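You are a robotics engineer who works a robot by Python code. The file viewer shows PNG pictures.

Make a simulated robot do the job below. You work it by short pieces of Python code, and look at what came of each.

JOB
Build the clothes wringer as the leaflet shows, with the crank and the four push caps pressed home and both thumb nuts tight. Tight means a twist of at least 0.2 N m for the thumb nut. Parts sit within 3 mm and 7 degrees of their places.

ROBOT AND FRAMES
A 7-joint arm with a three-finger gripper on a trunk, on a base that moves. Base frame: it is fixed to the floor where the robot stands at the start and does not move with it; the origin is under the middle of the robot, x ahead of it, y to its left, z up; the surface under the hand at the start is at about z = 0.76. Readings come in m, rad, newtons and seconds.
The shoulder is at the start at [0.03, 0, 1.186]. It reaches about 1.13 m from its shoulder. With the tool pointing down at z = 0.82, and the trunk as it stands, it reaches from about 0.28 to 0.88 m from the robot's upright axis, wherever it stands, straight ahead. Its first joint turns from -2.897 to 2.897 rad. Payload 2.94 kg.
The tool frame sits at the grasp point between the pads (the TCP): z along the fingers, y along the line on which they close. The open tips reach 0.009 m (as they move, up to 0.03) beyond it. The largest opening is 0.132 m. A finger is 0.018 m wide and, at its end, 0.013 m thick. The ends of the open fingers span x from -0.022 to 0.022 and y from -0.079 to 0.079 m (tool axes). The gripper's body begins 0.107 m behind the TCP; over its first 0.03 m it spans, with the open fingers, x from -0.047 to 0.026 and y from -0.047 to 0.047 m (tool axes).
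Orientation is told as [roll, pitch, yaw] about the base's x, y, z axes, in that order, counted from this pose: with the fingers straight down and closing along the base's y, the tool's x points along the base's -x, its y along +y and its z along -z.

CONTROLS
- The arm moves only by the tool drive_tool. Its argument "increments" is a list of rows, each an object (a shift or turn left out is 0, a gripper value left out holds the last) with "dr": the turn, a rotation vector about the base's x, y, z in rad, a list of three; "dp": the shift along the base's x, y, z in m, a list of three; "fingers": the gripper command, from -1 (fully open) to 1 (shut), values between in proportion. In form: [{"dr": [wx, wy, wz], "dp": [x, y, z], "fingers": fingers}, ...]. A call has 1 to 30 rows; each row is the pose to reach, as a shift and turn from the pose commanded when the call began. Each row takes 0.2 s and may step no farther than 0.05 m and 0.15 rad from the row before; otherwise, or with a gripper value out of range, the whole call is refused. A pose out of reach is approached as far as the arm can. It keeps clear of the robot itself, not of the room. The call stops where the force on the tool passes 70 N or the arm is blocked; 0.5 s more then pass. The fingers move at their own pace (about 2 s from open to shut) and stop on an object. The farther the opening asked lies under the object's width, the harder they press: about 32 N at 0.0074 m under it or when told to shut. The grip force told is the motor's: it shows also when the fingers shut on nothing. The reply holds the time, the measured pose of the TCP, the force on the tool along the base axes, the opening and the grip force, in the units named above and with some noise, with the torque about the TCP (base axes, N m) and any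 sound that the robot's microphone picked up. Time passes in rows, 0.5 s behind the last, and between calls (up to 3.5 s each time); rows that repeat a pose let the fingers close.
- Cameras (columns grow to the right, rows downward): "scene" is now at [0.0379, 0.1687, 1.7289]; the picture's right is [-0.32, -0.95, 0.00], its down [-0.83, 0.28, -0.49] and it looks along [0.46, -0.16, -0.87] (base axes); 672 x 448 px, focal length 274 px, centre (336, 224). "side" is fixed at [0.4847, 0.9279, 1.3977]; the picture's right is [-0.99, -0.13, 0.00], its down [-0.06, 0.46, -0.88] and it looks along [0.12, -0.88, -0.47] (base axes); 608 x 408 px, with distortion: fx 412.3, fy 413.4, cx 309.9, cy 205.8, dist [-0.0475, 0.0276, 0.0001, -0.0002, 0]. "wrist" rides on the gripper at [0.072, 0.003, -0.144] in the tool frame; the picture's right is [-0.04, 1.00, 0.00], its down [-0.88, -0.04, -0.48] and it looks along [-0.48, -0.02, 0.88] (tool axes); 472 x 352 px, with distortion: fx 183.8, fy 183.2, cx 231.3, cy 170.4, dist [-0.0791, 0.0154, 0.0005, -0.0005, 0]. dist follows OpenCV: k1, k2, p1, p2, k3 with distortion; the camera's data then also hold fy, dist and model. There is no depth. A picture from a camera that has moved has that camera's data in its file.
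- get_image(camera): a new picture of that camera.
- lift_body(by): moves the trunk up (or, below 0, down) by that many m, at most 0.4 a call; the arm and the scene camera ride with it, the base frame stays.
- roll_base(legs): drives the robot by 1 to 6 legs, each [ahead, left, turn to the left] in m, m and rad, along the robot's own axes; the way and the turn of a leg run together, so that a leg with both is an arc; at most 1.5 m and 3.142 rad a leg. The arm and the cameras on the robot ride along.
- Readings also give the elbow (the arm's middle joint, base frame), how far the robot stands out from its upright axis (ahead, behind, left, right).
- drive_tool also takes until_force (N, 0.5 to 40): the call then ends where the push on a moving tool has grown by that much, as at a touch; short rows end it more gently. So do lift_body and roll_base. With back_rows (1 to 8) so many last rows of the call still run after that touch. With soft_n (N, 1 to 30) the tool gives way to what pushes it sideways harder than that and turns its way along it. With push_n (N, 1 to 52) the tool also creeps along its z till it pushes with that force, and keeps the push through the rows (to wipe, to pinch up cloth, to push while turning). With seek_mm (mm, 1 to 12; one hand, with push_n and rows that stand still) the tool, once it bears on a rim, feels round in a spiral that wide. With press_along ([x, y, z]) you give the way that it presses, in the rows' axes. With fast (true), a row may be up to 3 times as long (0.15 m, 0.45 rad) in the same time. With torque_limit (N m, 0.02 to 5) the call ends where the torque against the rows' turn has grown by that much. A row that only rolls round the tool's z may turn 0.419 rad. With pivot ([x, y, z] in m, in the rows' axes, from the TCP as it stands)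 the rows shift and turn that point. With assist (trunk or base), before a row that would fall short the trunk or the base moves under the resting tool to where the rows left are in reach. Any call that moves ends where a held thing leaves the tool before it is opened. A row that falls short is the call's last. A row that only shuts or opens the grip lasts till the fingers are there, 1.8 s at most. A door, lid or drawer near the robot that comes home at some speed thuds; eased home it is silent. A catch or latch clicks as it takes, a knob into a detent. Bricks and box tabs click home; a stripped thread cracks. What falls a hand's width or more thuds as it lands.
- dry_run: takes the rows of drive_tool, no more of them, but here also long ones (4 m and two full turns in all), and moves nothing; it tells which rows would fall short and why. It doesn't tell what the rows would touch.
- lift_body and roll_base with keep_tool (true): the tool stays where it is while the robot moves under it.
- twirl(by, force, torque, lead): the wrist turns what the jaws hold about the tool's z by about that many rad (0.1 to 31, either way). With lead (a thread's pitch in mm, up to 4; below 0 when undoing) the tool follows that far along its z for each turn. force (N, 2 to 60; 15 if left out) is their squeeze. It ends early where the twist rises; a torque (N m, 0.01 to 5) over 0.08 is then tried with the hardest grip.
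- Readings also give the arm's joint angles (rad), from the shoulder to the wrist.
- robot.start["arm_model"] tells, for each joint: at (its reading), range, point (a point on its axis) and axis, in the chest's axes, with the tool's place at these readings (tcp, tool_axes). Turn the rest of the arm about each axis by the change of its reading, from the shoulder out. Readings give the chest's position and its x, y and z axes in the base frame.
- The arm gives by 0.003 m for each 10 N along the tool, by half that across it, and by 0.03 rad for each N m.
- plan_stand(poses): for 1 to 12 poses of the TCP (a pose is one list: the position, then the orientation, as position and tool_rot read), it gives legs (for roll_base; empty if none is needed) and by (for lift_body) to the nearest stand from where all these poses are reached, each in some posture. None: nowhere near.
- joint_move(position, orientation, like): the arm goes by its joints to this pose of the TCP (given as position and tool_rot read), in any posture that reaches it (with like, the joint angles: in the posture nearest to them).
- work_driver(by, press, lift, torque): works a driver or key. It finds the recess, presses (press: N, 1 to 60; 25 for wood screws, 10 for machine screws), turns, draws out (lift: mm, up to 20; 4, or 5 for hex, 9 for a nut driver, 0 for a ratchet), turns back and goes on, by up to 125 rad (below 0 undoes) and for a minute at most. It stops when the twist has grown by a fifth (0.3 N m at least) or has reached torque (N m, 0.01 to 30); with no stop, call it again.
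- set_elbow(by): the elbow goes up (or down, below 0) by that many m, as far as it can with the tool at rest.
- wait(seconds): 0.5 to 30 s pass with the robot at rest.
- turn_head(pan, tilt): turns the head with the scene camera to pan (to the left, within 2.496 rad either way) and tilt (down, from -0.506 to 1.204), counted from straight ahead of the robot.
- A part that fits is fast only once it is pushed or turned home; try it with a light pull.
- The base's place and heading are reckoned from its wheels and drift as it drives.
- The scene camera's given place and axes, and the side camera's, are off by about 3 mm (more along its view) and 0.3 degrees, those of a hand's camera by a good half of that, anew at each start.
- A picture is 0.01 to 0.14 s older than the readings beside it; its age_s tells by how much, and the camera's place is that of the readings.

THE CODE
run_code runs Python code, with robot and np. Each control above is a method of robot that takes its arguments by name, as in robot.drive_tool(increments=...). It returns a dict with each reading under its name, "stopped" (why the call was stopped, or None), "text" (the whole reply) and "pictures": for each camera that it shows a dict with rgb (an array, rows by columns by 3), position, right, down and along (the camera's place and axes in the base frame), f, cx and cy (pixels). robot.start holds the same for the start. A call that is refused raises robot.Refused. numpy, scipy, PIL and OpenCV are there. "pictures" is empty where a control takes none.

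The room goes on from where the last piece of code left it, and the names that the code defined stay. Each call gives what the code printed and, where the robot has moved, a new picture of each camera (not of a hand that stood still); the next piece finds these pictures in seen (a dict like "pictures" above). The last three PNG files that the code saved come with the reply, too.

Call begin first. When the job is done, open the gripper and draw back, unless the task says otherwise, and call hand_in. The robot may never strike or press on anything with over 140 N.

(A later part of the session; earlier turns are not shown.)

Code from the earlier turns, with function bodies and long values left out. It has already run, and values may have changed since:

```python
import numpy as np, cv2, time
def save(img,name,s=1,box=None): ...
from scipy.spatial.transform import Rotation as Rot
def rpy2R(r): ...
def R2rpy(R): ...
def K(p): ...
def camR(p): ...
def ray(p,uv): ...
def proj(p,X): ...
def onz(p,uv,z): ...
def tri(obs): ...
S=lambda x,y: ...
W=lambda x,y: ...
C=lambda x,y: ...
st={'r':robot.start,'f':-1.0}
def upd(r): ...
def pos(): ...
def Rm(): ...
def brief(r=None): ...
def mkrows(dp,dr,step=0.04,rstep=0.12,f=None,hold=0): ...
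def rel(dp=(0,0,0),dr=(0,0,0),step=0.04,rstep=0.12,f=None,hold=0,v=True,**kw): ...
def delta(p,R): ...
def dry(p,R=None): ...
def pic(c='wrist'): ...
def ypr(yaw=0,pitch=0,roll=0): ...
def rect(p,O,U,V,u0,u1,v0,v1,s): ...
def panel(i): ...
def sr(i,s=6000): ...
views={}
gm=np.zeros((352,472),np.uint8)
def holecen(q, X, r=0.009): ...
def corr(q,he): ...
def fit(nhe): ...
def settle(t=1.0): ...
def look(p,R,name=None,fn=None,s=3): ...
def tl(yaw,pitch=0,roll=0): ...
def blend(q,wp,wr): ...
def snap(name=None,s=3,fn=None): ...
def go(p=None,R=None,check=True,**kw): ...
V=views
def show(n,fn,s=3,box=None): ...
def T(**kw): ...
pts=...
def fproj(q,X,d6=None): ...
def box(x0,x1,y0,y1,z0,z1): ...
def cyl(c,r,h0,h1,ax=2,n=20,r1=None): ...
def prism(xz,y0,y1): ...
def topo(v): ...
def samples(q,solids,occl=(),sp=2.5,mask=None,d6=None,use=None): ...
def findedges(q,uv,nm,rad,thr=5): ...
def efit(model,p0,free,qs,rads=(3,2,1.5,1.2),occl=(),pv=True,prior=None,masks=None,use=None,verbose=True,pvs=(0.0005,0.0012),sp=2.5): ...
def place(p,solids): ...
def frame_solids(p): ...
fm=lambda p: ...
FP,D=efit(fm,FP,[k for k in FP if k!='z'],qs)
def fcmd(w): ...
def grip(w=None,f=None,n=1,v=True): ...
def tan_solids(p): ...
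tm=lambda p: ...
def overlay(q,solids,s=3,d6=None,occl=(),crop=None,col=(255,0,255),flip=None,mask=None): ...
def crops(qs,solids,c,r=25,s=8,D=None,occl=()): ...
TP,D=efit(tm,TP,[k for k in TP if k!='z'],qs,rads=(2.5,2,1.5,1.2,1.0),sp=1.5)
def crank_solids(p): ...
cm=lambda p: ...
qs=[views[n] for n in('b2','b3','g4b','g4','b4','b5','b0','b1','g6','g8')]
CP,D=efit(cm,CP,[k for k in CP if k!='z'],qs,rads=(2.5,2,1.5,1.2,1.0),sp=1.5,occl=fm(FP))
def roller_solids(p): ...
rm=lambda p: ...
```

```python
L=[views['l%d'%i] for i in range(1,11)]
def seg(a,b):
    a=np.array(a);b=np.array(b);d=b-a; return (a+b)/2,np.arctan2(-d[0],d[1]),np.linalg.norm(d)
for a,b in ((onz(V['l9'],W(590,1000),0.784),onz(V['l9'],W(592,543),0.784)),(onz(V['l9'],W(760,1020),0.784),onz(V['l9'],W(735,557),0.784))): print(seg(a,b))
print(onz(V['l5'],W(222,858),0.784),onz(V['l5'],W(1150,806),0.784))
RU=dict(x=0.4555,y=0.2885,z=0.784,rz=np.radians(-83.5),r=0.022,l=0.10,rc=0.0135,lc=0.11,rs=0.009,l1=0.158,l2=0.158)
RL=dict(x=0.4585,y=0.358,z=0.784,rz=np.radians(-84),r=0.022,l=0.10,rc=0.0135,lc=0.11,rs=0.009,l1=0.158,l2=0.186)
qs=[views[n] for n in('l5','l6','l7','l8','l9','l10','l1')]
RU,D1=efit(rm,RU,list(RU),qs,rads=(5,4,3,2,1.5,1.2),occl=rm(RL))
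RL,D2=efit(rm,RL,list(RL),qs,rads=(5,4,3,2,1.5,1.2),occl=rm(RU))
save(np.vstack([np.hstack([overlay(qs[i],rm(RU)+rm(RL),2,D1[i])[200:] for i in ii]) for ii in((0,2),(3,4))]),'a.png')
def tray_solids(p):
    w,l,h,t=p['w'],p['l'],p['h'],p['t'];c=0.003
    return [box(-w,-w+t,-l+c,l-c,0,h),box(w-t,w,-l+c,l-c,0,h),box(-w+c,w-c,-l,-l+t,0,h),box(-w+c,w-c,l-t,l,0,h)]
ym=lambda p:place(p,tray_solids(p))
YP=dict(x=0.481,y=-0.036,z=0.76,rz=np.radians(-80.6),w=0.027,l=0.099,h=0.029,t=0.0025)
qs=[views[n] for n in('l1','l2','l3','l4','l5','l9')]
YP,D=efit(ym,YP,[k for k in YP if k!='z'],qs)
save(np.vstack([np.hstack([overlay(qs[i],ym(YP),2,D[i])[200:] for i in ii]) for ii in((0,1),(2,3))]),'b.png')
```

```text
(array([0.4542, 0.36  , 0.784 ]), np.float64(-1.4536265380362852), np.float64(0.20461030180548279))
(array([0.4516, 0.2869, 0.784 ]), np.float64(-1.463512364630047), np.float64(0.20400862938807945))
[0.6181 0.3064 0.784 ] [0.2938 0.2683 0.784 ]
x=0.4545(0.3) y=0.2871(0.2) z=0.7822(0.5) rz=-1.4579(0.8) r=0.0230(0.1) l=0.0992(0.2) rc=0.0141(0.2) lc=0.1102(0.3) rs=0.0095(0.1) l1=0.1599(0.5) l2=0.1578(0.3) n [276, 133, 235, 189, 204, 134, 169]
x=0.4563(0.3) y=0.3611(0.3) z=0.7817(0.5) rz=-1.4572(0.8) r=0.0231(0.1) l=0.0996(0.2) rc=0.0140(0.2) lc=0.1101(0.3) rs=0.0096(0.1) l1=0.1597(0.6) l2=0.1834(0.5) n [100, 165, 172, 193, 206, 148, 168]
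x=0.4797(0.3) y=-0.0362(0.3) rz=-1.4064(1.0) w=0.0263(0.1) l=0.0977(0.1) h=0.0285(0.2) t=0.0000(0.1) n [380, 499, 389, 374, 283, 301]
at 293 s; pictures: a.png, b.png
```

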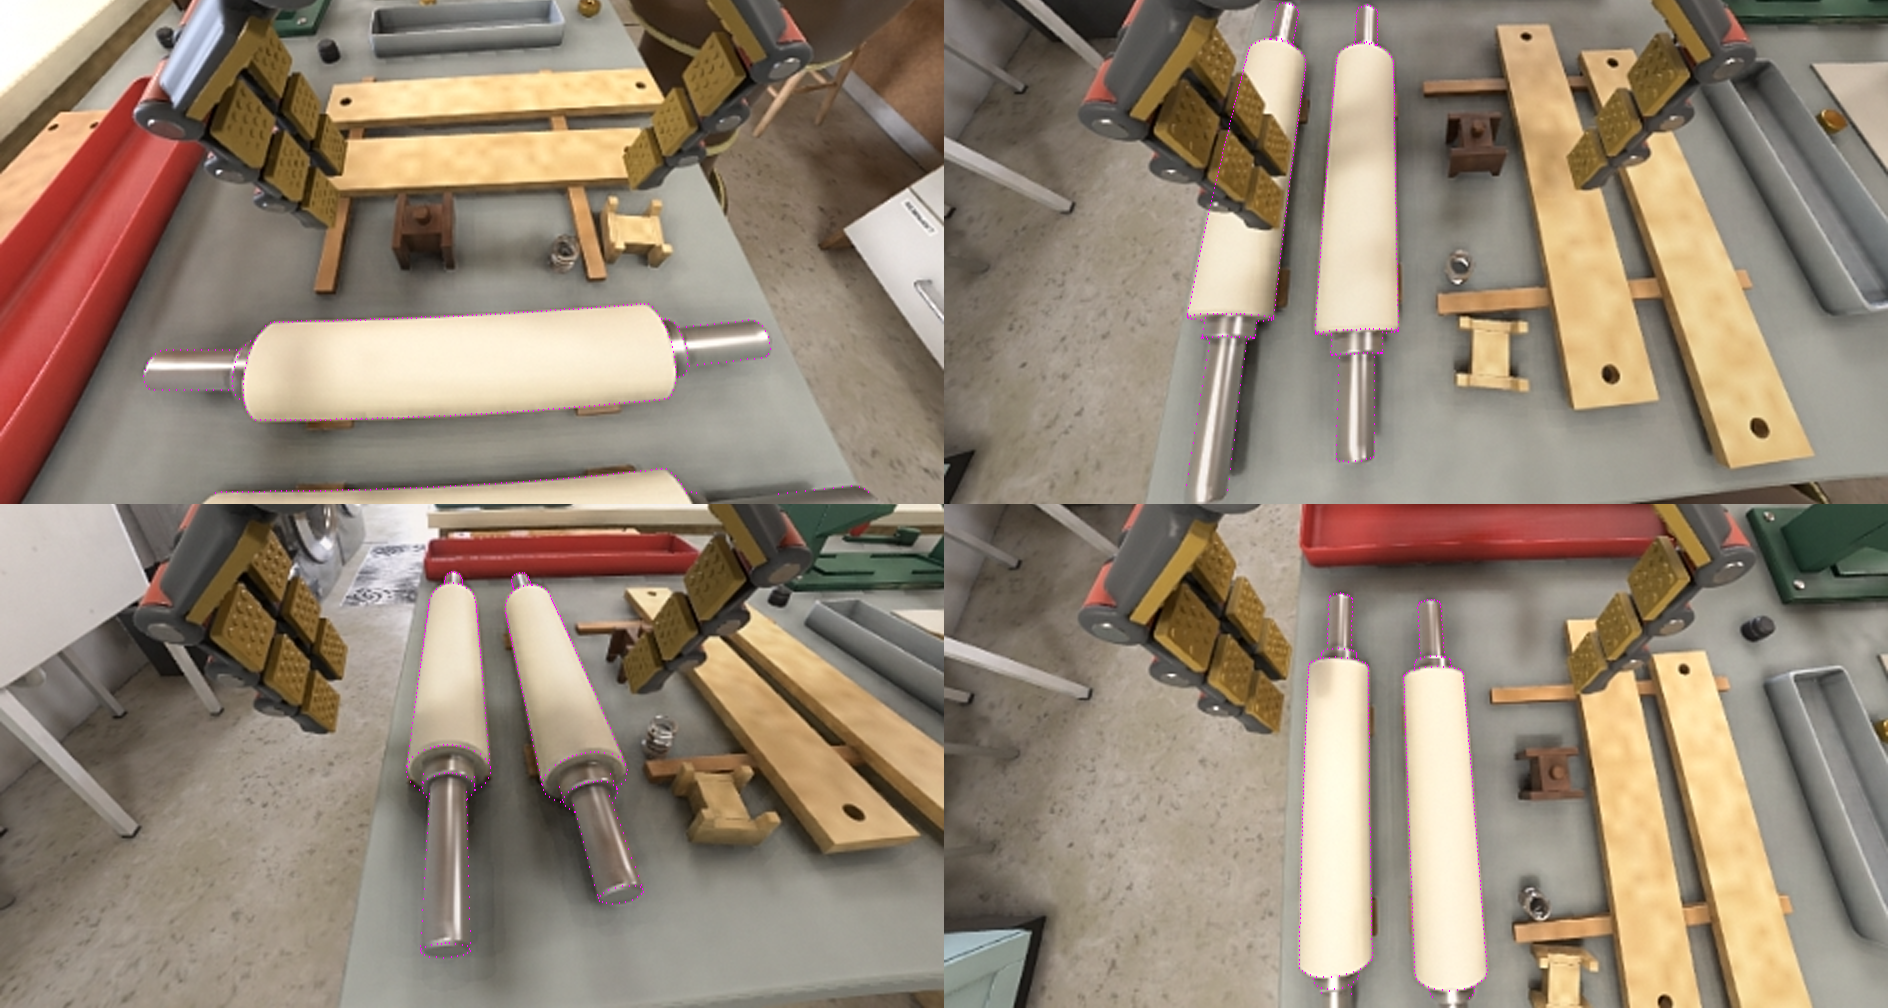

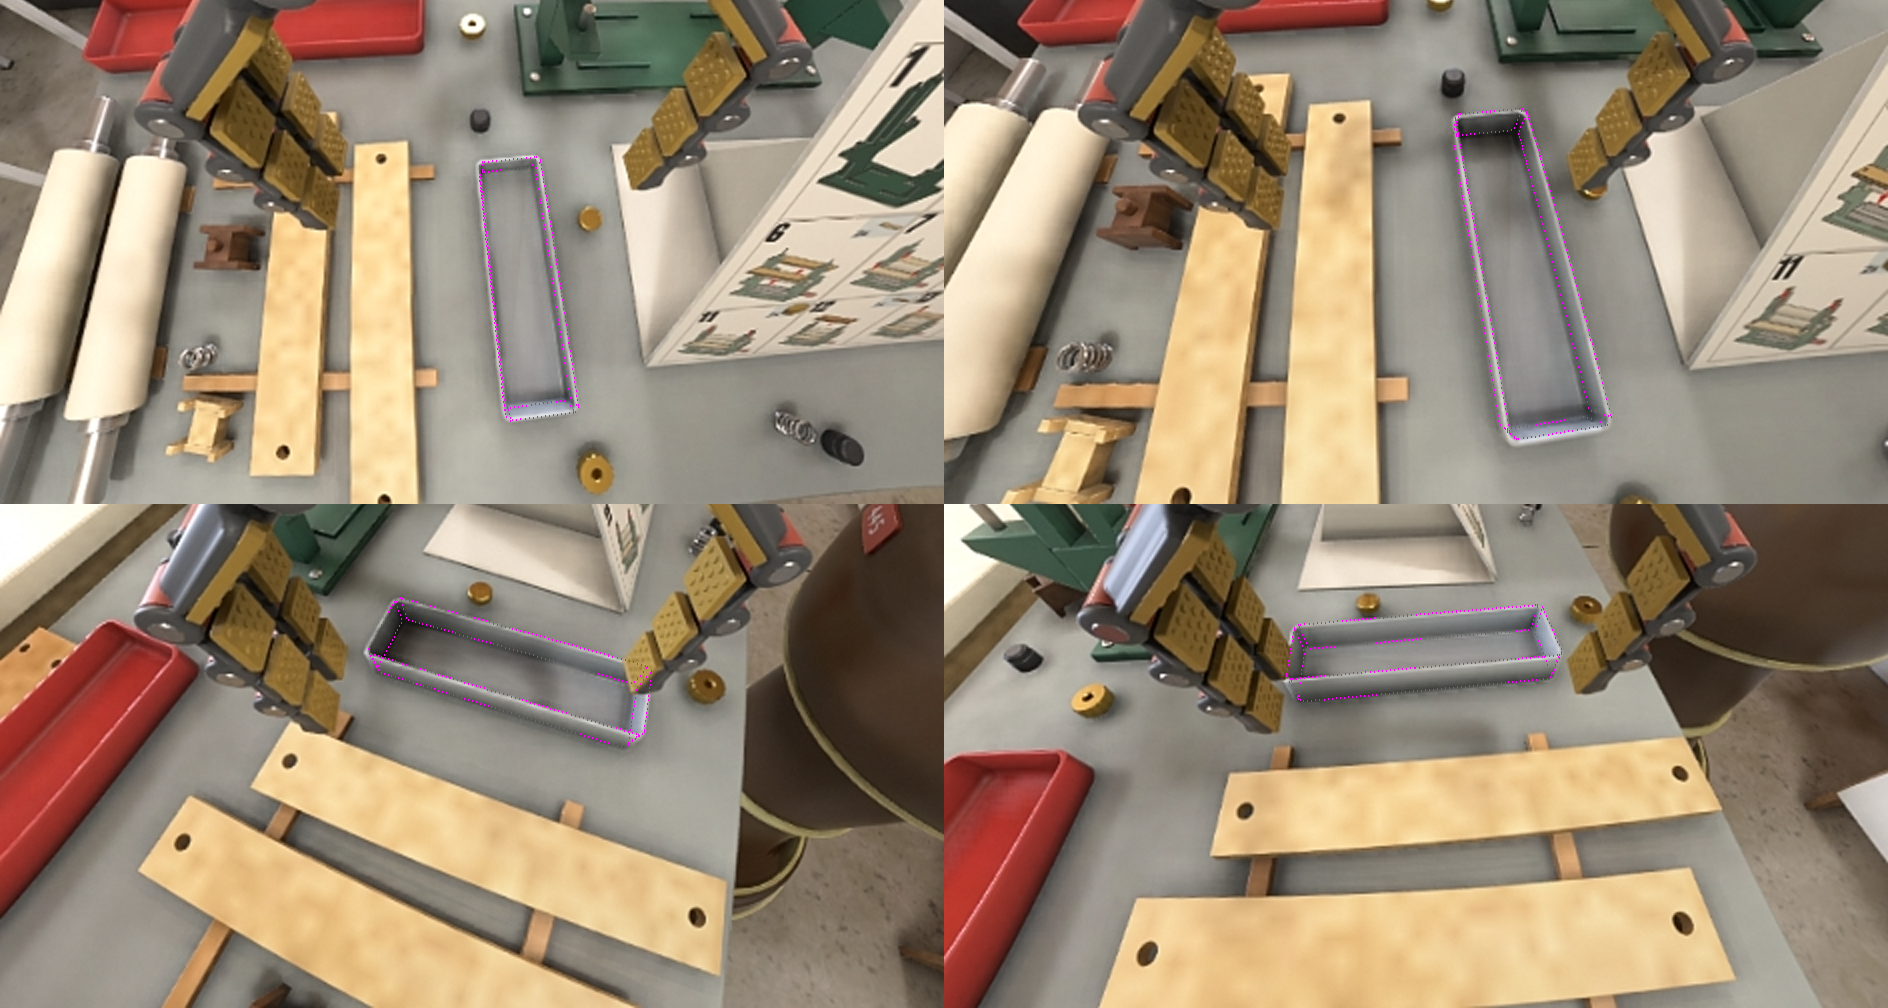

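```python
FYAW=np.degrees(FP['rz']); FR=Rot.from_euler('z',FP['rz']).as_matrix(); FO=np.array([FP['x'],FP['y'],0])
def F(b,a,z): return FO+FR@np.array([b,a,z])
def toF(X): return (np.array(X)-FO)@FR
for n in('ribR_f','ribR_b','ribL_f','ribL_b'):
    print(n,toF(onz(V['g4b'],W(*pts[n]['g4b']),0.773)))
print(toF(onz(V['g4b'],W(521,700),0.773)),toF(onz(V['g4b'],W(903,680),0.773)))
print('scap1',T(l1=(885,629),l4=(636,446)))
bm=np.zeros((352,472),np.uint8); bm[256:]=1; bm[243:,300:370]=1
def fingers(q,w=None):
    w=q['raw']['w'] if w is None else w; h=w/2; tz=0.031 if w<0.07 else 0.028
    so=[box(-0.0235,0.0235,h-0.001,h+0.021,-0.052,tz),box(-0.011,0.011,-h-0.021,-h+0.001,-0.052,tz)]
    for s,xw in((1,0.025),(-1,0.013)):
        so.append(np.array([[x,s*y,z] for x in(-xw,xw) for y,z in((h,-0.045),(h+0.024,-0.045),(0.025,-0.11),(0.05,-0.11))]))
    return [v@q['R'].T+q['tcp'] for v in so]
def fmask(q):
    m=bm.copy()
    for v in fingers(q):
        uv=fproj(q,v); cv2.fillConvexPoly(m,cv2.convexHull(np.round(uv).astype(np.int32)),1)
    return m
_snap=snap
def snap(name=None,s=3,fn=None):
    q=_snap(name,s,fn); q['mask']=gm if q['raw']['w']>0.125 else fmask(q); return q
def PR(p): return Rot.from_euler('xyz',[p.get('rx',0),p.get('ry',0),p.get('rz',0)]).as_matrix()
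def Pt(p): return np.array([p['x'],p['y'],p['z']])
def setpose(p,t,R):
    p=dict(p); p['x'],p['y'],p['z']=t; p['rx'],p['ry'],p['rz']=Rot.from_matrix(R).as_euler('xyz'); return p
def tohand(p,q): return (q['R'].T@(Pt(p)-q['tcp']), q['R'].T@PR(p))
def fromhand(p,h,q): return setpose(p,q['tcp']+q['R']@h[0],q['R']@h[1])
def toolfor(h,t,R): Rt=R@h[1].T; return np.array(t)-Rt@h[0],Rt
YP['t']=0.002;YP['w']=0.0283;YP['l']=0.0997
ya=np.degrees(YP['rz'])+90; ax=np.array([np.cos(np.radians(ya)),np.sin(np.radians(ya)),0])
gp=np.array([YP['x'],YP['y'],0.802])+0.02*ax
go([0.47,0.15,0.90],tl(50),v=False)
grip(0.070,v=False)
q=look(gp+[0,0,0.05],tl(ya),'t0')
save(overlay(q,ym(YP),3),'a.png')
```

```text
ribR_f [-0.0288 -0.0325  0.773 ]
ribR_b [ 0.0337 -0.0323  0.773 ]
ribL_f [-0.0291  0.0305  0.773 ]
ribL_b [0.0326 0.0298 0.773 ]
[0.0018 0.1039 0.773 ] [-0.0015 -0.105   0.773 ]
scap1 (array([ 0.5317, -0.0931,  0.7734]), [array([0. , 0.2]), array([-0.2, -0. ])])
at 298 s; pictures: scene, wrist, side, a.png
```

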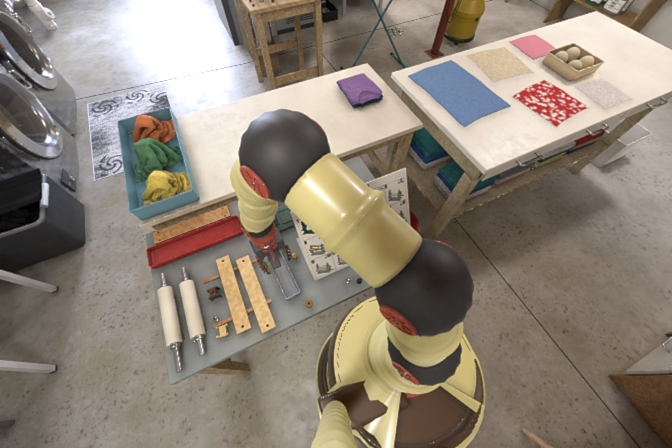

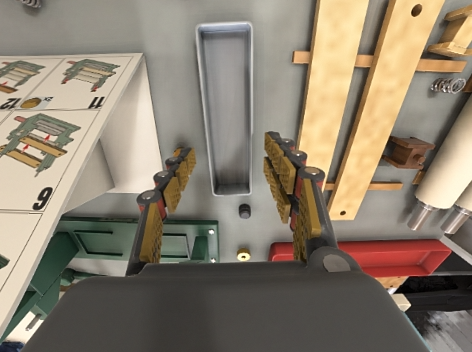

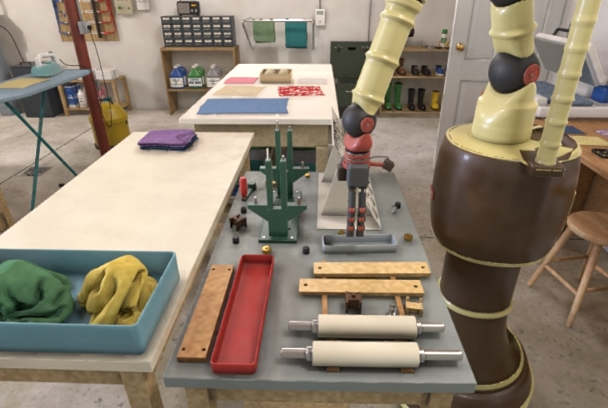

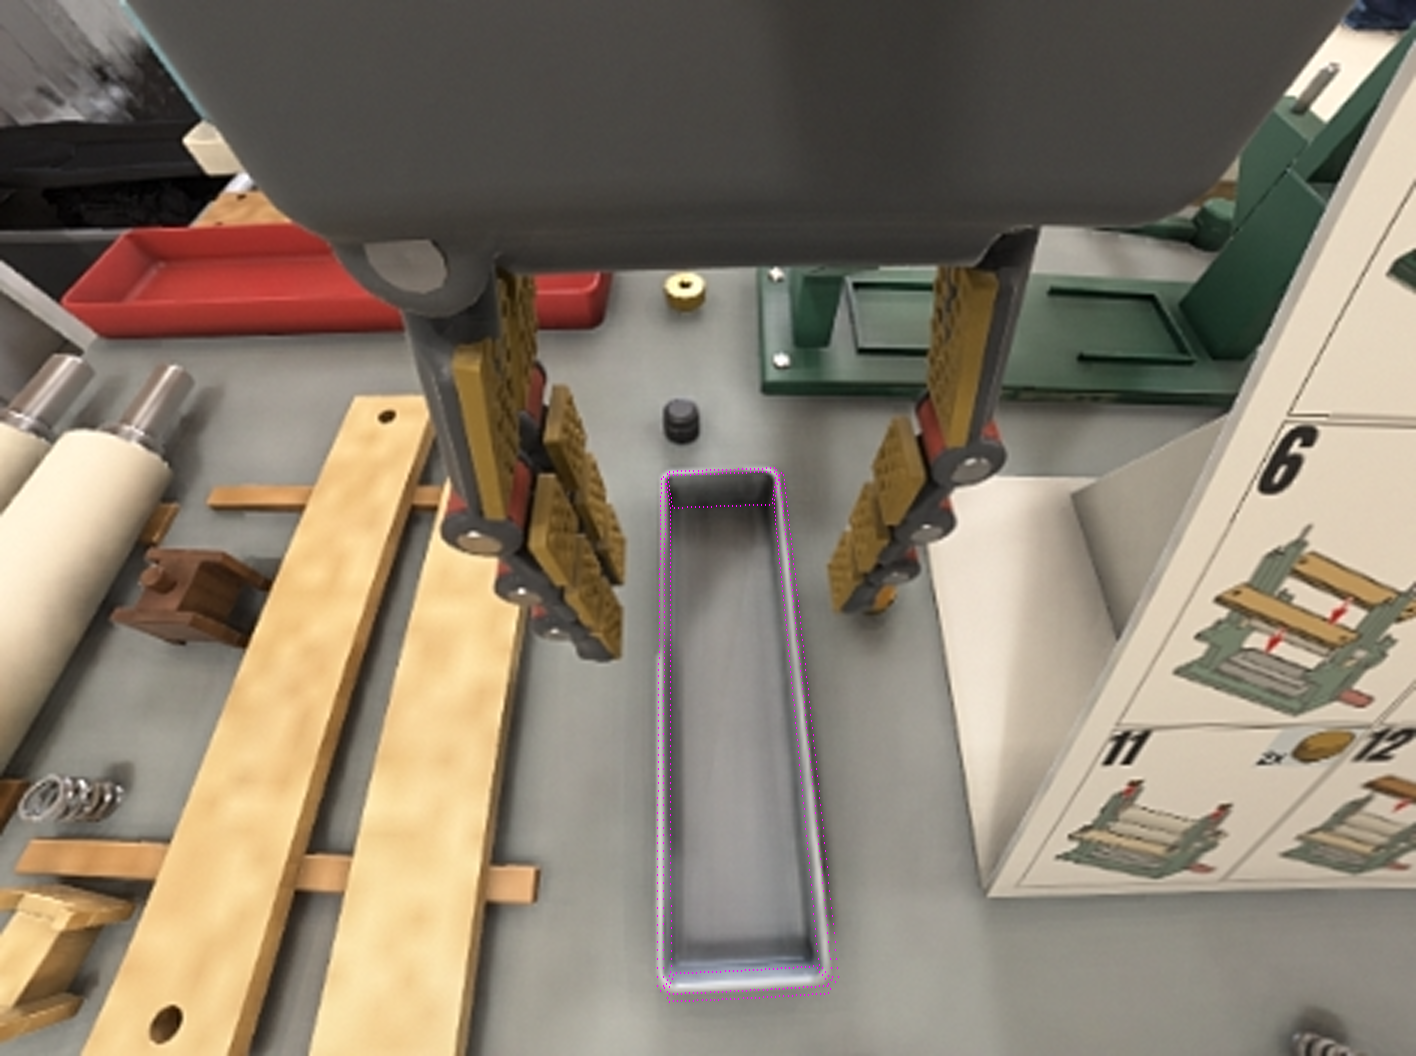

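```python
def gmove(p,R=None,force=5,step=0.005,v=True,**kw):
    dp,dr=delta(p,R); return rel(dp,dr,step=step,until_force=force,v=v,**kw)
r=gmove(gp,tl(ya)); assert not r['stopped']
grip(0.050,n=2)
go(gp+[0,0,0.04],tl(ya),step=0.01); r=settle(); brief(); q=snap('t1')
Y1=dict(YP,z=YP['z']+0.04,rx=0,ry=0)
Y1,_=efit(ym,Y1,['x','y','z','rx','ry','rz'],[q],pv=False,rads=(3,2,1.5),prior=dict(z=0.001,rx=0.01,ry=0.01))
hY=tohand(Y1,q); print(hY)
save(overlay(q,ym(Y1),3,mask=q['mask']),'a.png')
```

```text
p [ 0.4991 -0.0323  0.8009] rpy [-0.003 -0.003  0.166] F [0.3, 0.0, -0.5] T [-0.01, 0.01, -0.01] w 0.0696 0.0 stop: None ["joints allow a turn about the tool's z of: [2.618, -3.316]"]
p [ 0.4992 -0.0322  0.8014] rpy [-0.004 -0.001  0.166] F [0.3, 0.3, 0.3] T [0.02, -0.02, -0.03] w 0.0561 18.5 stop: None ['mean force: [-0.13, -0.14, 0.08]', "joints allow a turn about the tool's z of: [2.618, -3.316]"]
p [ 0.4982 -0.0335  0.8401] rpy [0.    0.009 0.158] F [-0.1, 0.0, -0.2] T [-0.04, 0.02, -0.01] w 0.0561 19.1 stop: None ["joints allow a turn about the tool's z of: [2.618, -3.316]"]
p [ 0.4982 -0.0336  0.8401] rpy [0.    0.009 0.158] F [0.5, 0.1, -1.1] T [0.01, -0.02, 0.03] w 0.0561 18.9 stop: None ['mean force: [0.28, -0.01, -0.62]']
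x=0.4790(0.1) y=-0.0361(0.1) z=0.7970(0.2) rx=0.0304(4.0) ry=0.0153(5.8) rz=-1.4042(1.0) n [557]
(array([0.0195, 0.0004, 0.0438]), array([[-0.0088, -0.9992,  0.0383],
       [-0.9999,  0.0082, -0.0147],
       [ 0.0144, -0.0385, -0.9992]]))
at 305 s; pictures: scene, wrist, side, a.png
```

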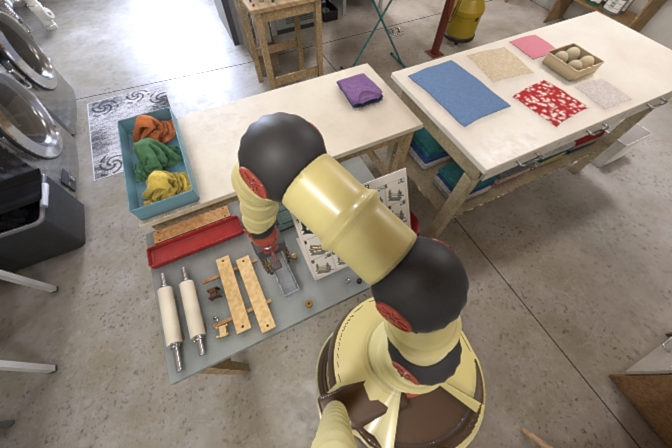

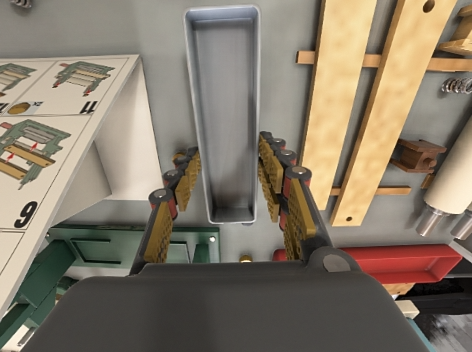

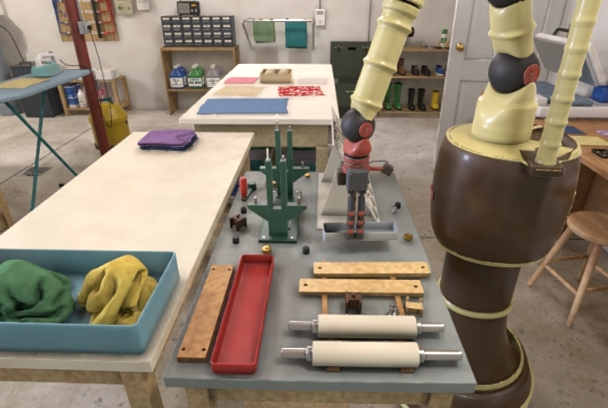

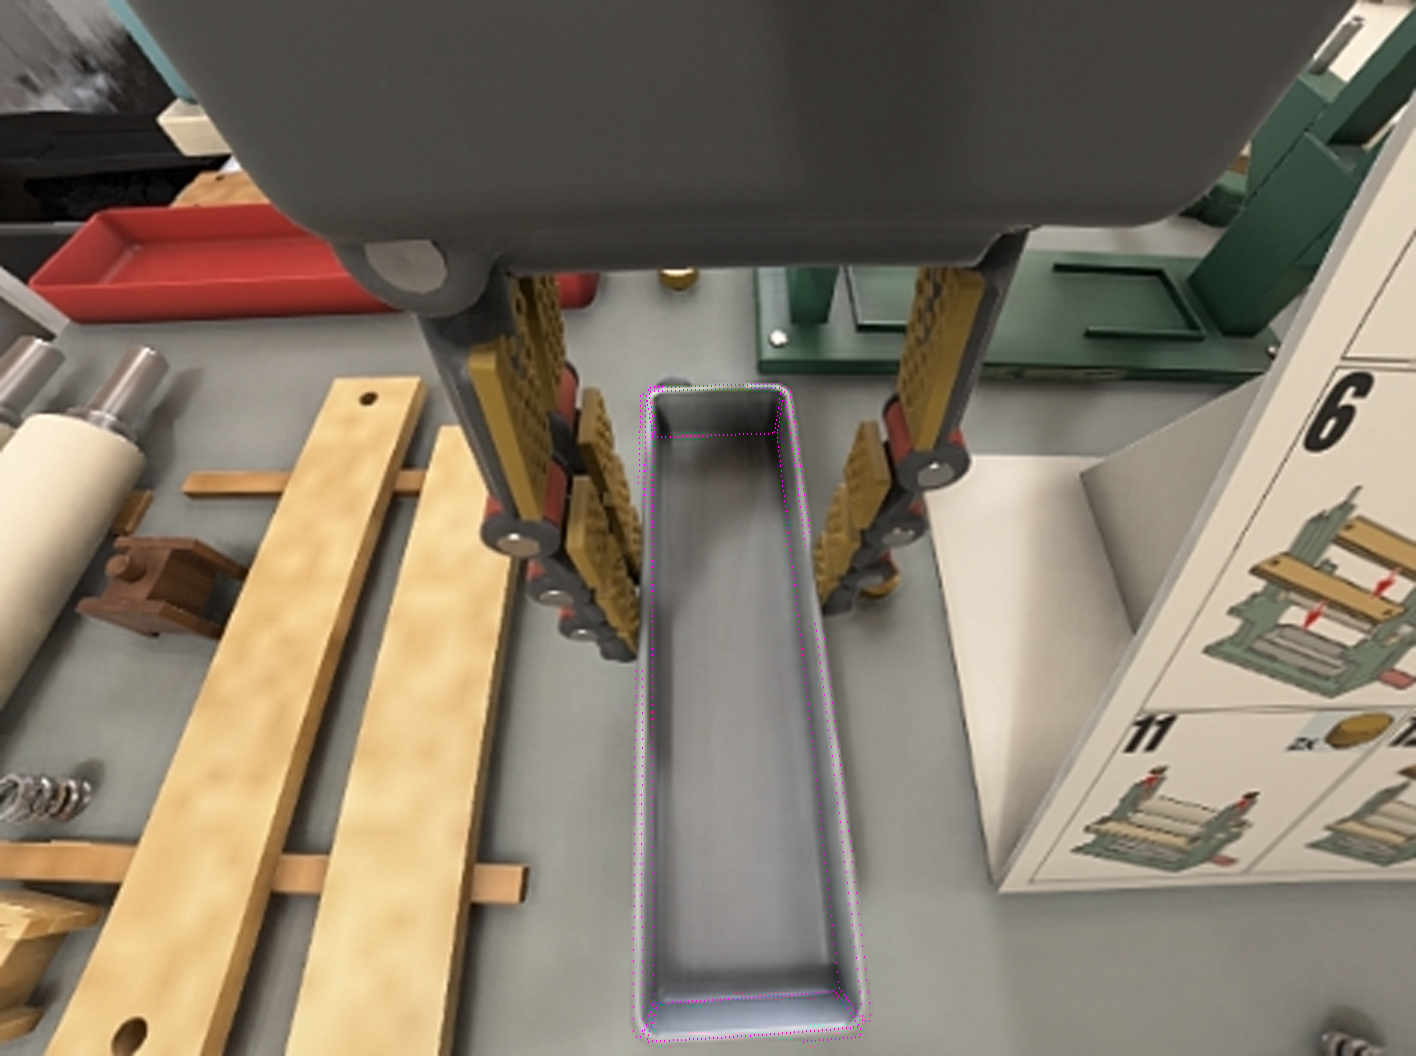

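```python
def reg(q,occl=(),v=True):
    # pose correction of one view against the frame; returns corrected copy
    p,D=efit(fm,FP,[],[q],rads=(2.5,1.5,1.2),occl=occl,verbose=False,pvs=(0.0007,0.002))
    d=D[0]; q2=dict(q); q2.pop('_R',None); dR=Rot.from_rotvec(d[3:]).as_matrix()
    R=dR@camR(q); q2['position']=q['position']+d[:3]; q2['right'],q2['down'],q2['along']=R.T
    q2['R']=dR@q['R']; q2['tcp']=q2['position']+dR@(q['tcp']-q['position'])
    if v: print('reg dTCP mm',((q2['tcp']-q['tcp'])*1000).round(1),'mrad',(d[3:]*1000).round(1))
    return q2
def Rz(deg): return Rot.from_euler('z',deg,degrees=True).as_matrix()
go([0.50,0.0,1.13],tl(ya),v=False)
go(F(0,0.0195,1.13),tl(FYAW+90),v=False)
look(F(0,0.0195,1.02),tl(FYAW+90),'t2')
r=gmove(F(0,0.0195,0.85),tl(FYAW+90),force=4); settle(); q=snap('t3')
Y1=fromhand(YP,hY,q); q=reg(q,occl=ym(Y1)); Y1=fromhand(YP,hY,q)
Y1,_=efit(ym,Y1,['x','y','z','rx','ry','rz'],[q],pv=False,rads=(2,1.5),prior=dict(z=0.001,rx=0.01,ry=0.01))
print(toF(Pt(Y1)),np.degrees(Y1['rz'])-FYAW, toF(q['tcp']))
save(overlay(q,ym(Y1)+fm(FP),3,mask=q['mask']),'a.png')
```

```text
p [ 0.726  -0.1657  0.8494] rpy [-0.004  0.002  1.685] F [-0.4, 0.4, -0.2] T [0.02, -0.01, 0.01] w 0.0561 19.3 stop: None ["joints allow a turn about the tool's z of: [4.363, -1.396]"]
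reg dTCP mm [ 0.7 -1.3  0.8] mrad [-2.3 -2.6  2.9]
x=0.7287(0.1) y=-0.1879(0.1) z=0.8072(0.2) rx=0.0438(4.3) ry=0.0050(5.2) rz=0.1309(1.0) n [543]
[ 0.0027 -0.002   0.8072] 1.0360907340542367 [0.0023 0.0187 0.8507]
at 322 s; pictures: scene, wrist, side, a.png
```

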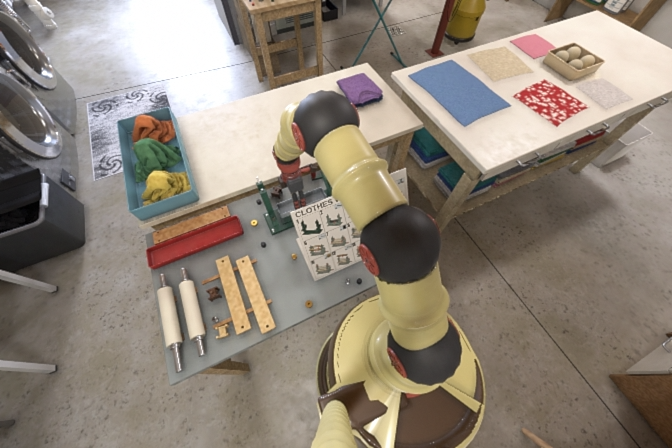

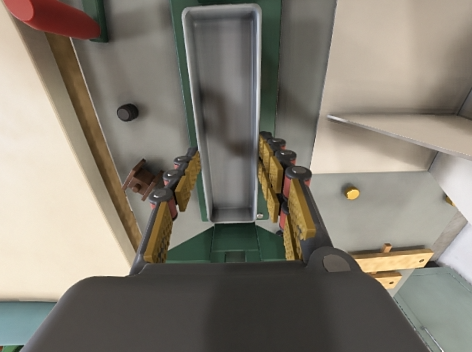

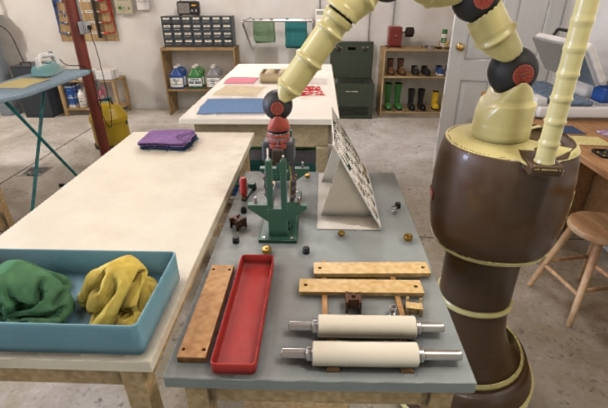

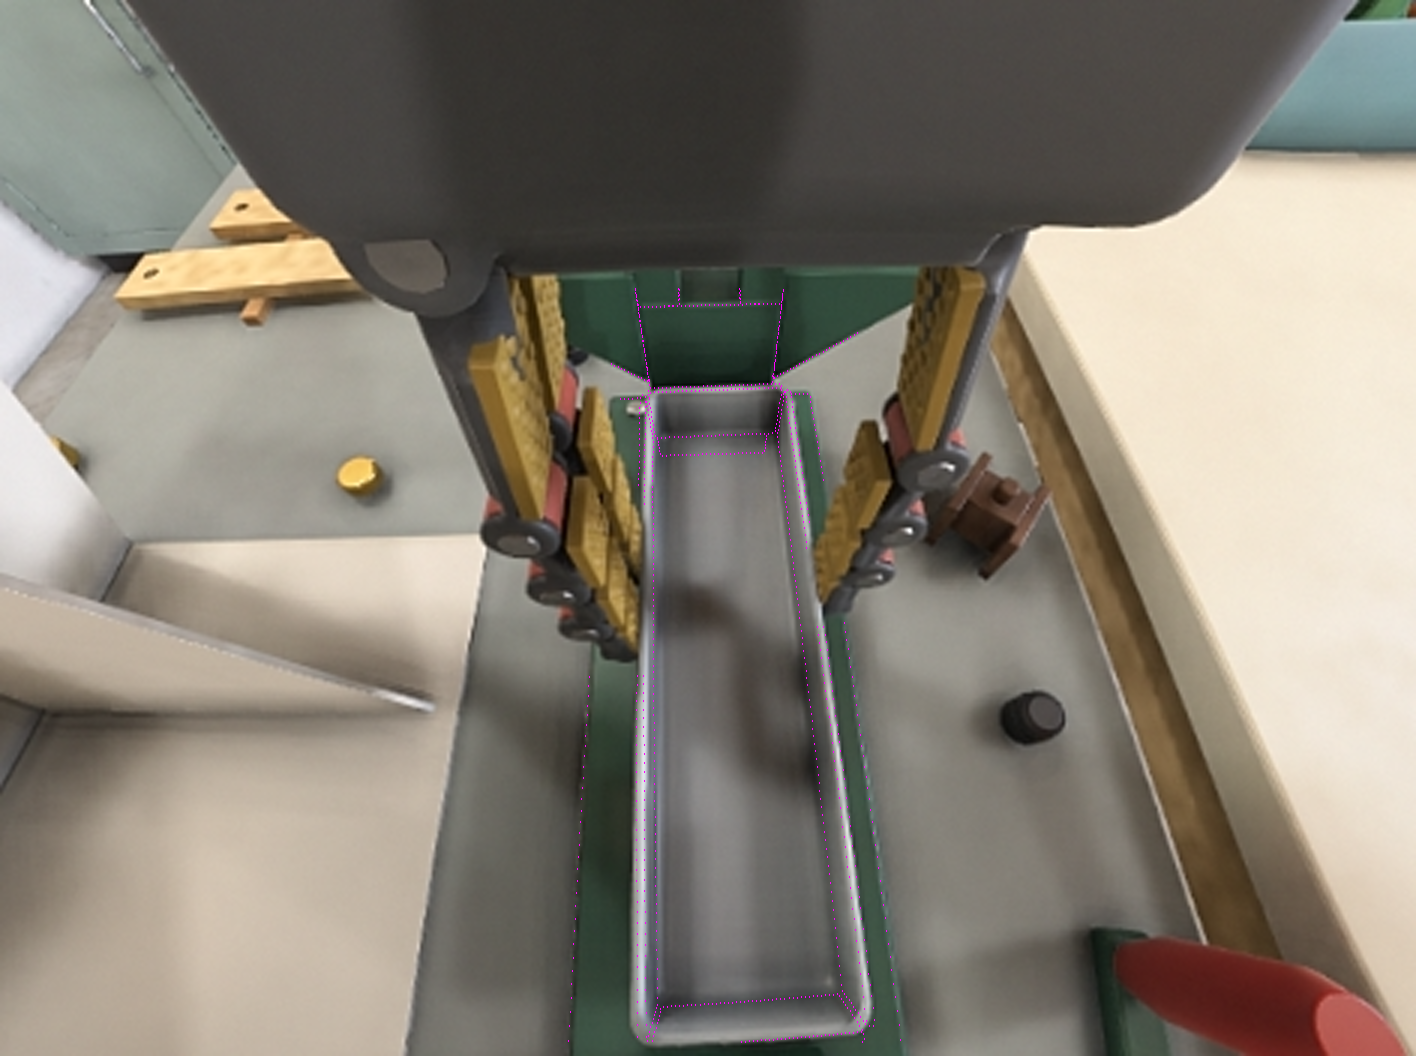

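```python
print(np.degrees(R2rpy(q['R'])))
rel(FR@[-0.002,0.0015,-0.025],[0,0,-0.003],step=0.01)
r=rel([0,0,-0.02],step=0.001,until_force=3); settle(); brief(); q=snap('t4',3,'a.png'); print(toF(q['tcp']),np.degrees(R2rpy(q['R'])))
```

```text
[-0.3172  0.2558 96.728 ]
p [ 0.7241 -0.1661  0.8247] rpy [-0.004  0.002  1.687] F [0.4, 0.3, -1.5] T [0.0, 0.02, 0.01] w 0.0561 18.9 stop: None ["joints allow a turn about the tool's z of: [4.363, -1.396]"]
p [ 0.7235 -0.1646  0.818 ] rpy [-0.002 -0.001  1.686] F [0.1, -0.7, -1.5] T [0.0, 0.04, 0.01] w 0.0561 18.8 stop: stopped in row 9: the force on the tool changed by as much as was asked; the commanded pose now lies on the row's line, as far along as the tool got ["joints allow a turn about the tool's z of: [4.363, -1.396]", "stopped in row 9: the force on the tool changed by as much as was asked; the commanded pose now lies on the row's line, as far along as the tool got"]
p [ 0.7237 -0.1647  0.8182] rpy [-0.002 -0.001  1.686] F [-0.3, 0.0, 0.2] T [0.02, 0.02, 0.02] w 0.0561 18.7 stop: None ['mean force: [-0.16, 0.23, -0.81]']
[-0.0004  0.022   0.8184] [-0.1067 -0.1215 96.5656]
at 327 s; pictures: scene, wrist, side, a.png
```

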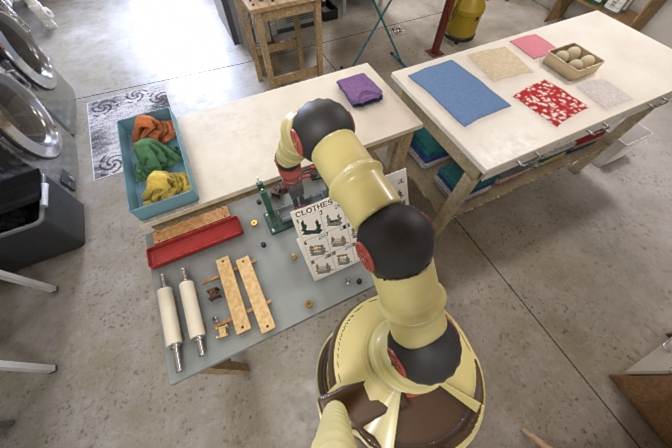

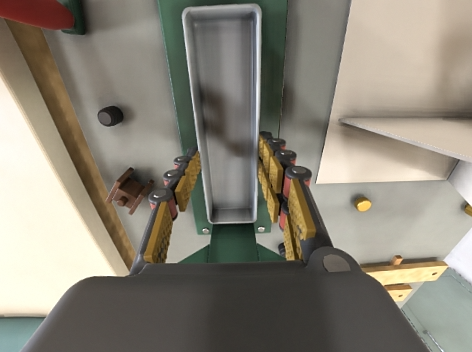

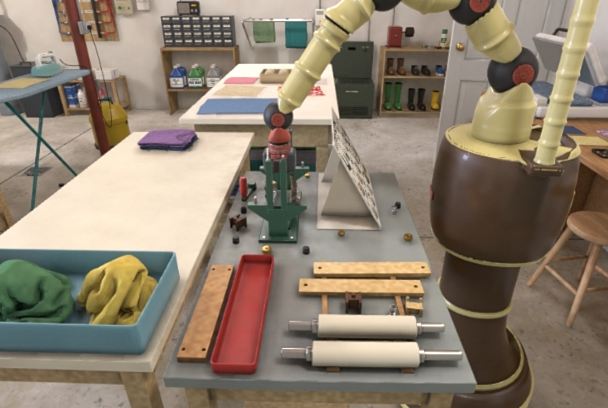

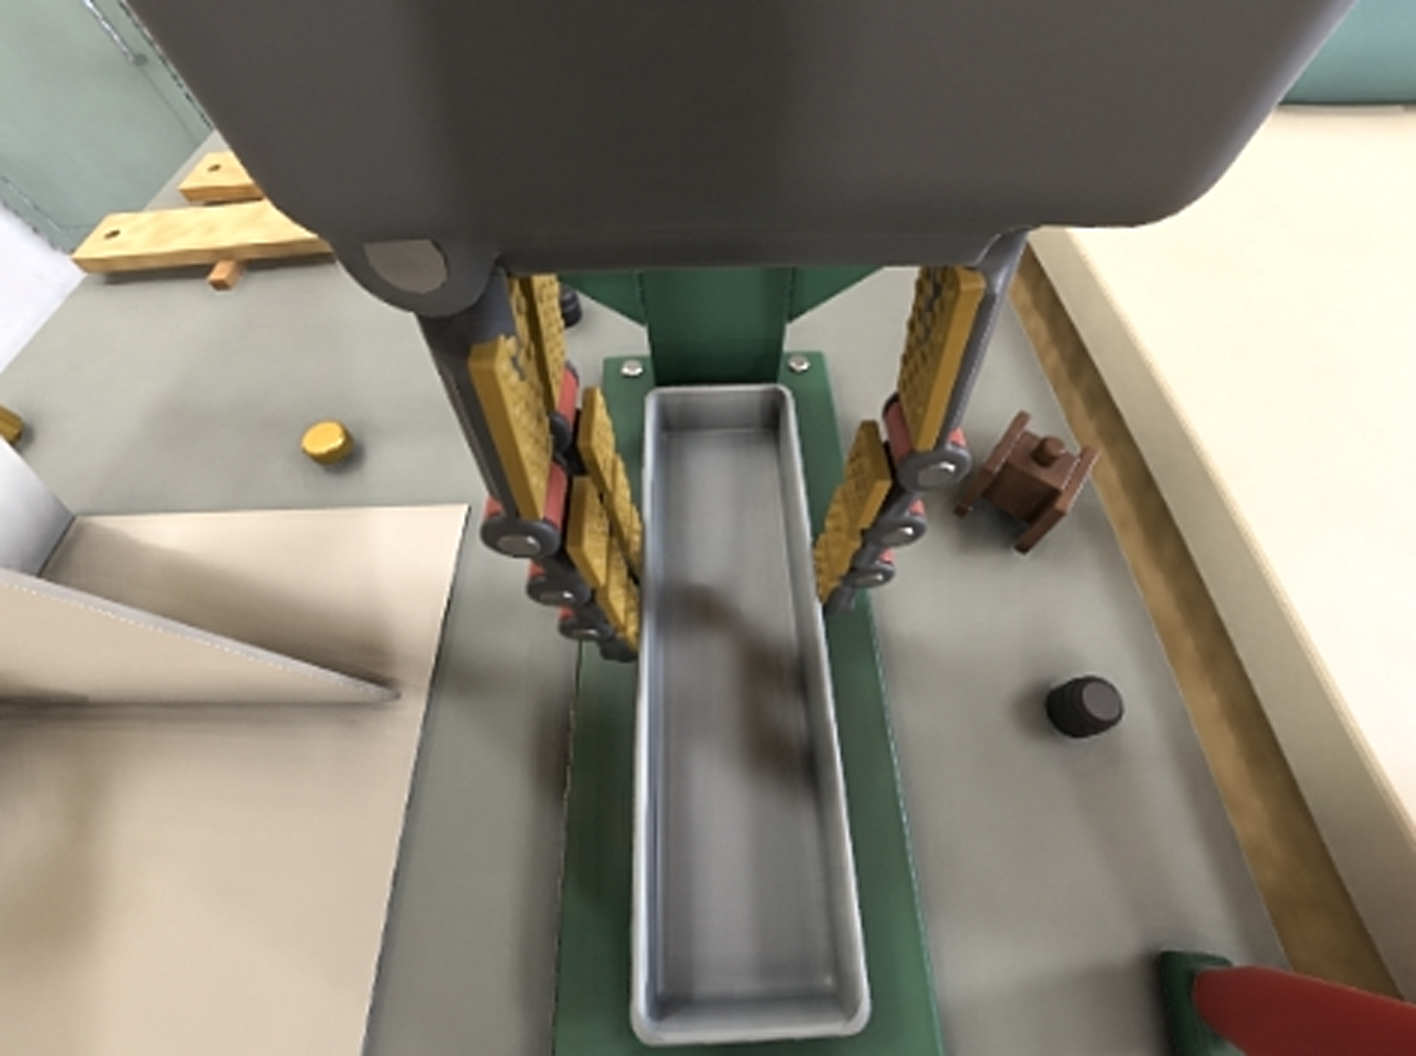

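```python
def ft(n=3):
    # mean force and torque at rest in the frame's axes
    Fs=[];Ts=[]
    for i in range(n):
        r=settle(0.5);Fs.append(r['mean force']);Ts.append(r['wrist_torque'])
    return np.mean(Fs,0)@FR,np.mean(Ts,0)@FR
def creep(d,n,fmax=8,k=2):
    for i in range(n):
        rel(d,v=False); f,t=ft(k); print(toF(pos()),'F',f.round(1),'T',t.round(2))
        if np.linalg.norm(f)>fmax: break
creep([0,0,-0.001],8,7)
q=snap('t5',3,'a.png')
```

```text
[0.     0.0208 0.8187] F [-0.3 -0.6  1.9] T [ 0.22 -0.07  0.01]
[0.     0.0209 0.8186] F [-0.4 -0.6  1.7] T [ 0.18 -0.06 -0.01]
[-0.0001  0.0216  0.8167] F [-1.  -0.1  2.3] T [ 0.2  -0.02  0.06]
[-0.0001  0.0214  0.8167] F [-0.4  1.1  4.3] T [0.16 0.   0.04]
[-0.      0.0214  0.8167] F [-1.8 -0.9  6.7] T [0.15 0.02 0.05]
[0.0001 0.0215 0.8167] F [-1.4 -0.7  6.7] T [0.16 0.01 0.03]
[0.0002 0.0215 0.8167] F [-3.2 -0.9 11. ] T [0.11 0.04 0.03]
at 336 s; pictures: scene, wrist, side, a.png
```

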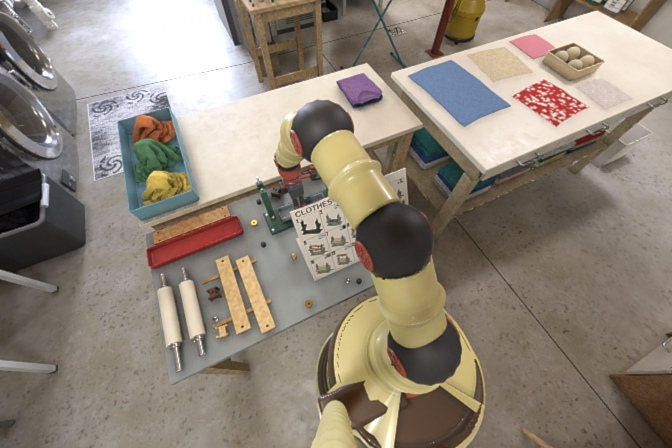

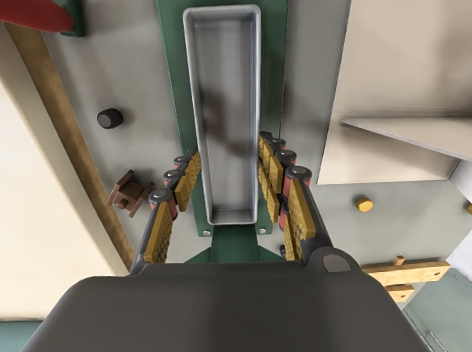

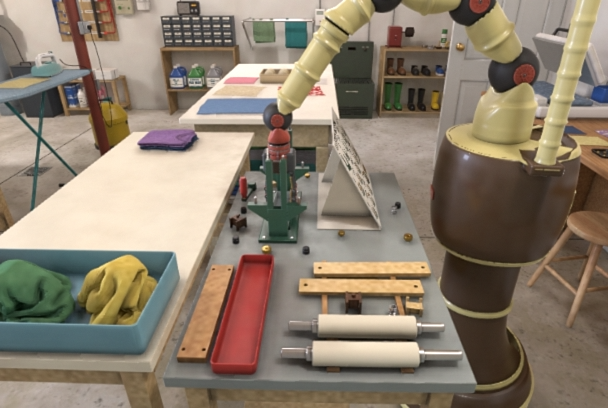

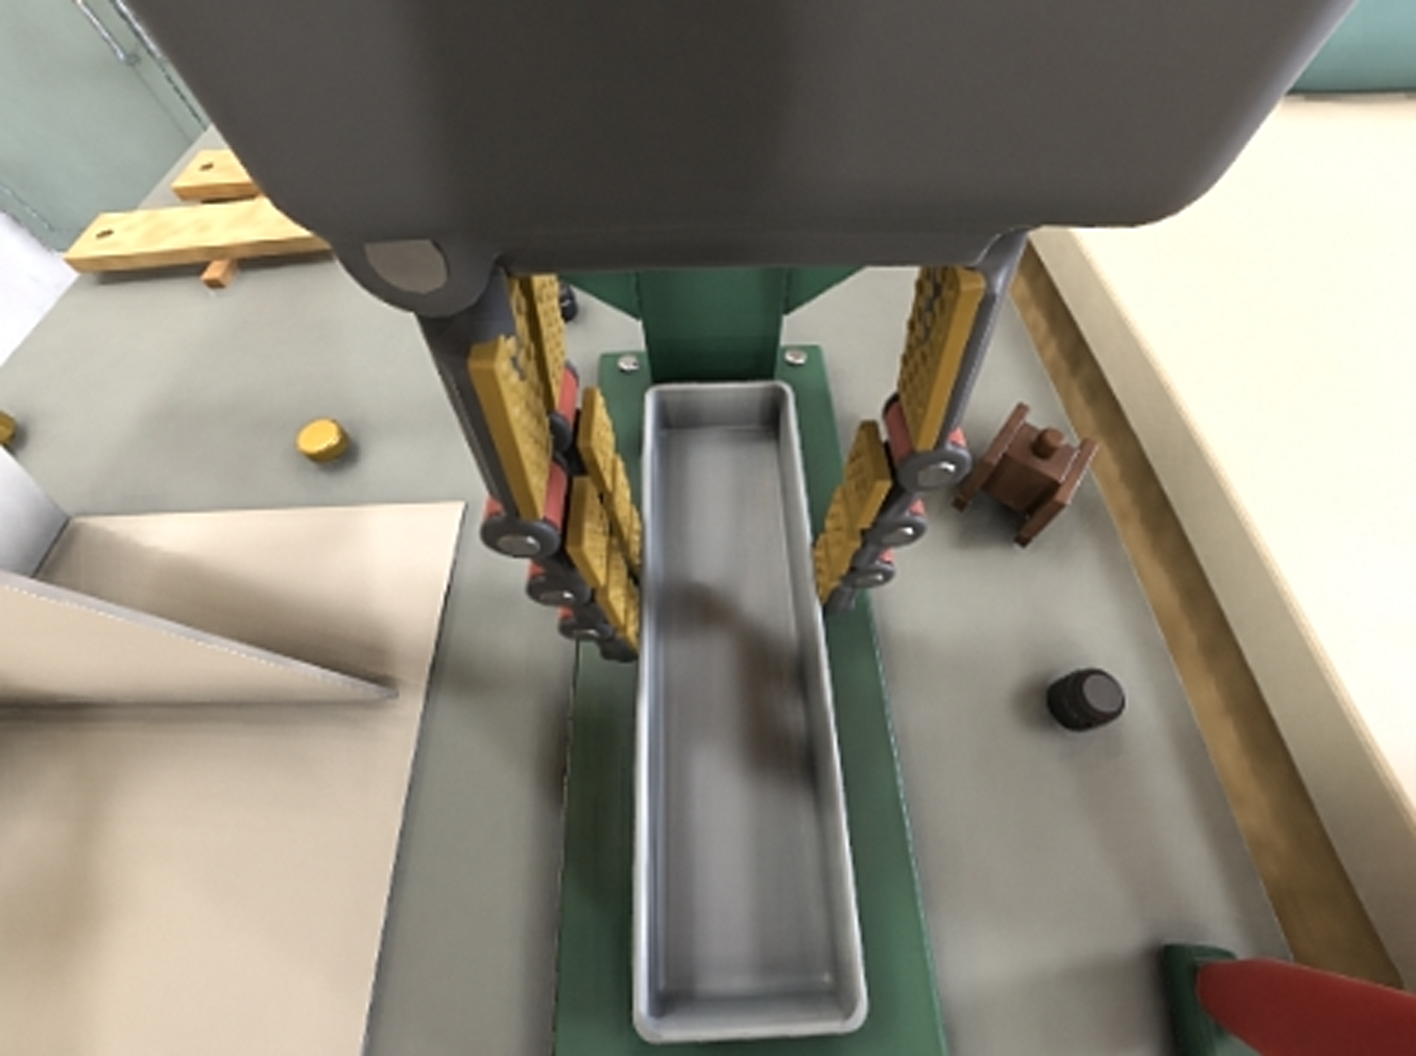

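```python
rel([0,0,0.003]);
def rib_solids(p):
    so=[box(-p['bw'],p['bw'],-p['bl'],p['bl'],p['b0'],p['bh'])]
    for s in(1,-1):
        y0,y1=sorted((s*p['ya'],s*(p['yi']+p['rt'])))
        for m in(1,-1):
            x0,x1=sorted((m*p['xi'],m*(p['xi']+p['rt']))); so.append(box(x0,x1,y0,y1,p['bh'],p['rh']))
        y0,y1=sorted((s*p['yi'],s*(p['yi']+p['rt']))); so.append(box(-p['xi'],p['xi'],y0,y1,p['bh'],p['rh']))
    return so
bmod=lambda p:place(p,rib_solids(p))
BP=dict(x=FP['x'],y=FP['y'],z=0.759,rz=FP['rz'],bw=0.055,bl=0.16,b0=0.001,bh=0.011,ya=0.031,yi=0.102,rt=0.003,xi=0.0295,rh=0.016)
qs=[reg(views[n],v=False) for n in('g4','g4b','g8','l1','l2','t0','t1','b5','b3','b2')]
BP,D=efit(bmod,BP,['bw','bl','b0','bh','ya','yi','rt','xi','rh'],qs,rads=(2,1.5,1,1),occl=fm(FP)[1:],pv=False,sp=1.5)
save(crops([qs[1]],bmod(BP),F(0,0,0.77),r=100,s=5,occl=fm(FP)[1:]),'a.png')
save(crops([qs[5],qs[6]],bmod(BP),F(-0.02,-0.04,0.77),r=55,s=7,occl=fm(FP)[1:]),'b.png')
```

```text
p [ 0.7236 -0.1648  0.8167] rpy [0.004 0.001 1.678] F [-2.3, -1.2, 5.5] T [0.09, -0.01, 0.08] w 0.0561 18.6 stop: None ["joints allow a turn about the tool's z of: [4.363, -1.396]"]
bw=0.0546(0.1) bl=0.1597(0.1) b0=0.0005(0.2) bh=0.0098(0.1) ya=0.0296(0.5) yi=0.1024(0.1) rt=-0.0000(0.1) xi=0.0311(0.1) rh=0.0144(0.1) n [596, 757, 423, 330, 390, 380, 302, 262, 181, 163]
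at 337 s; pictures: scene, wrist, side, a.png, b.png
```

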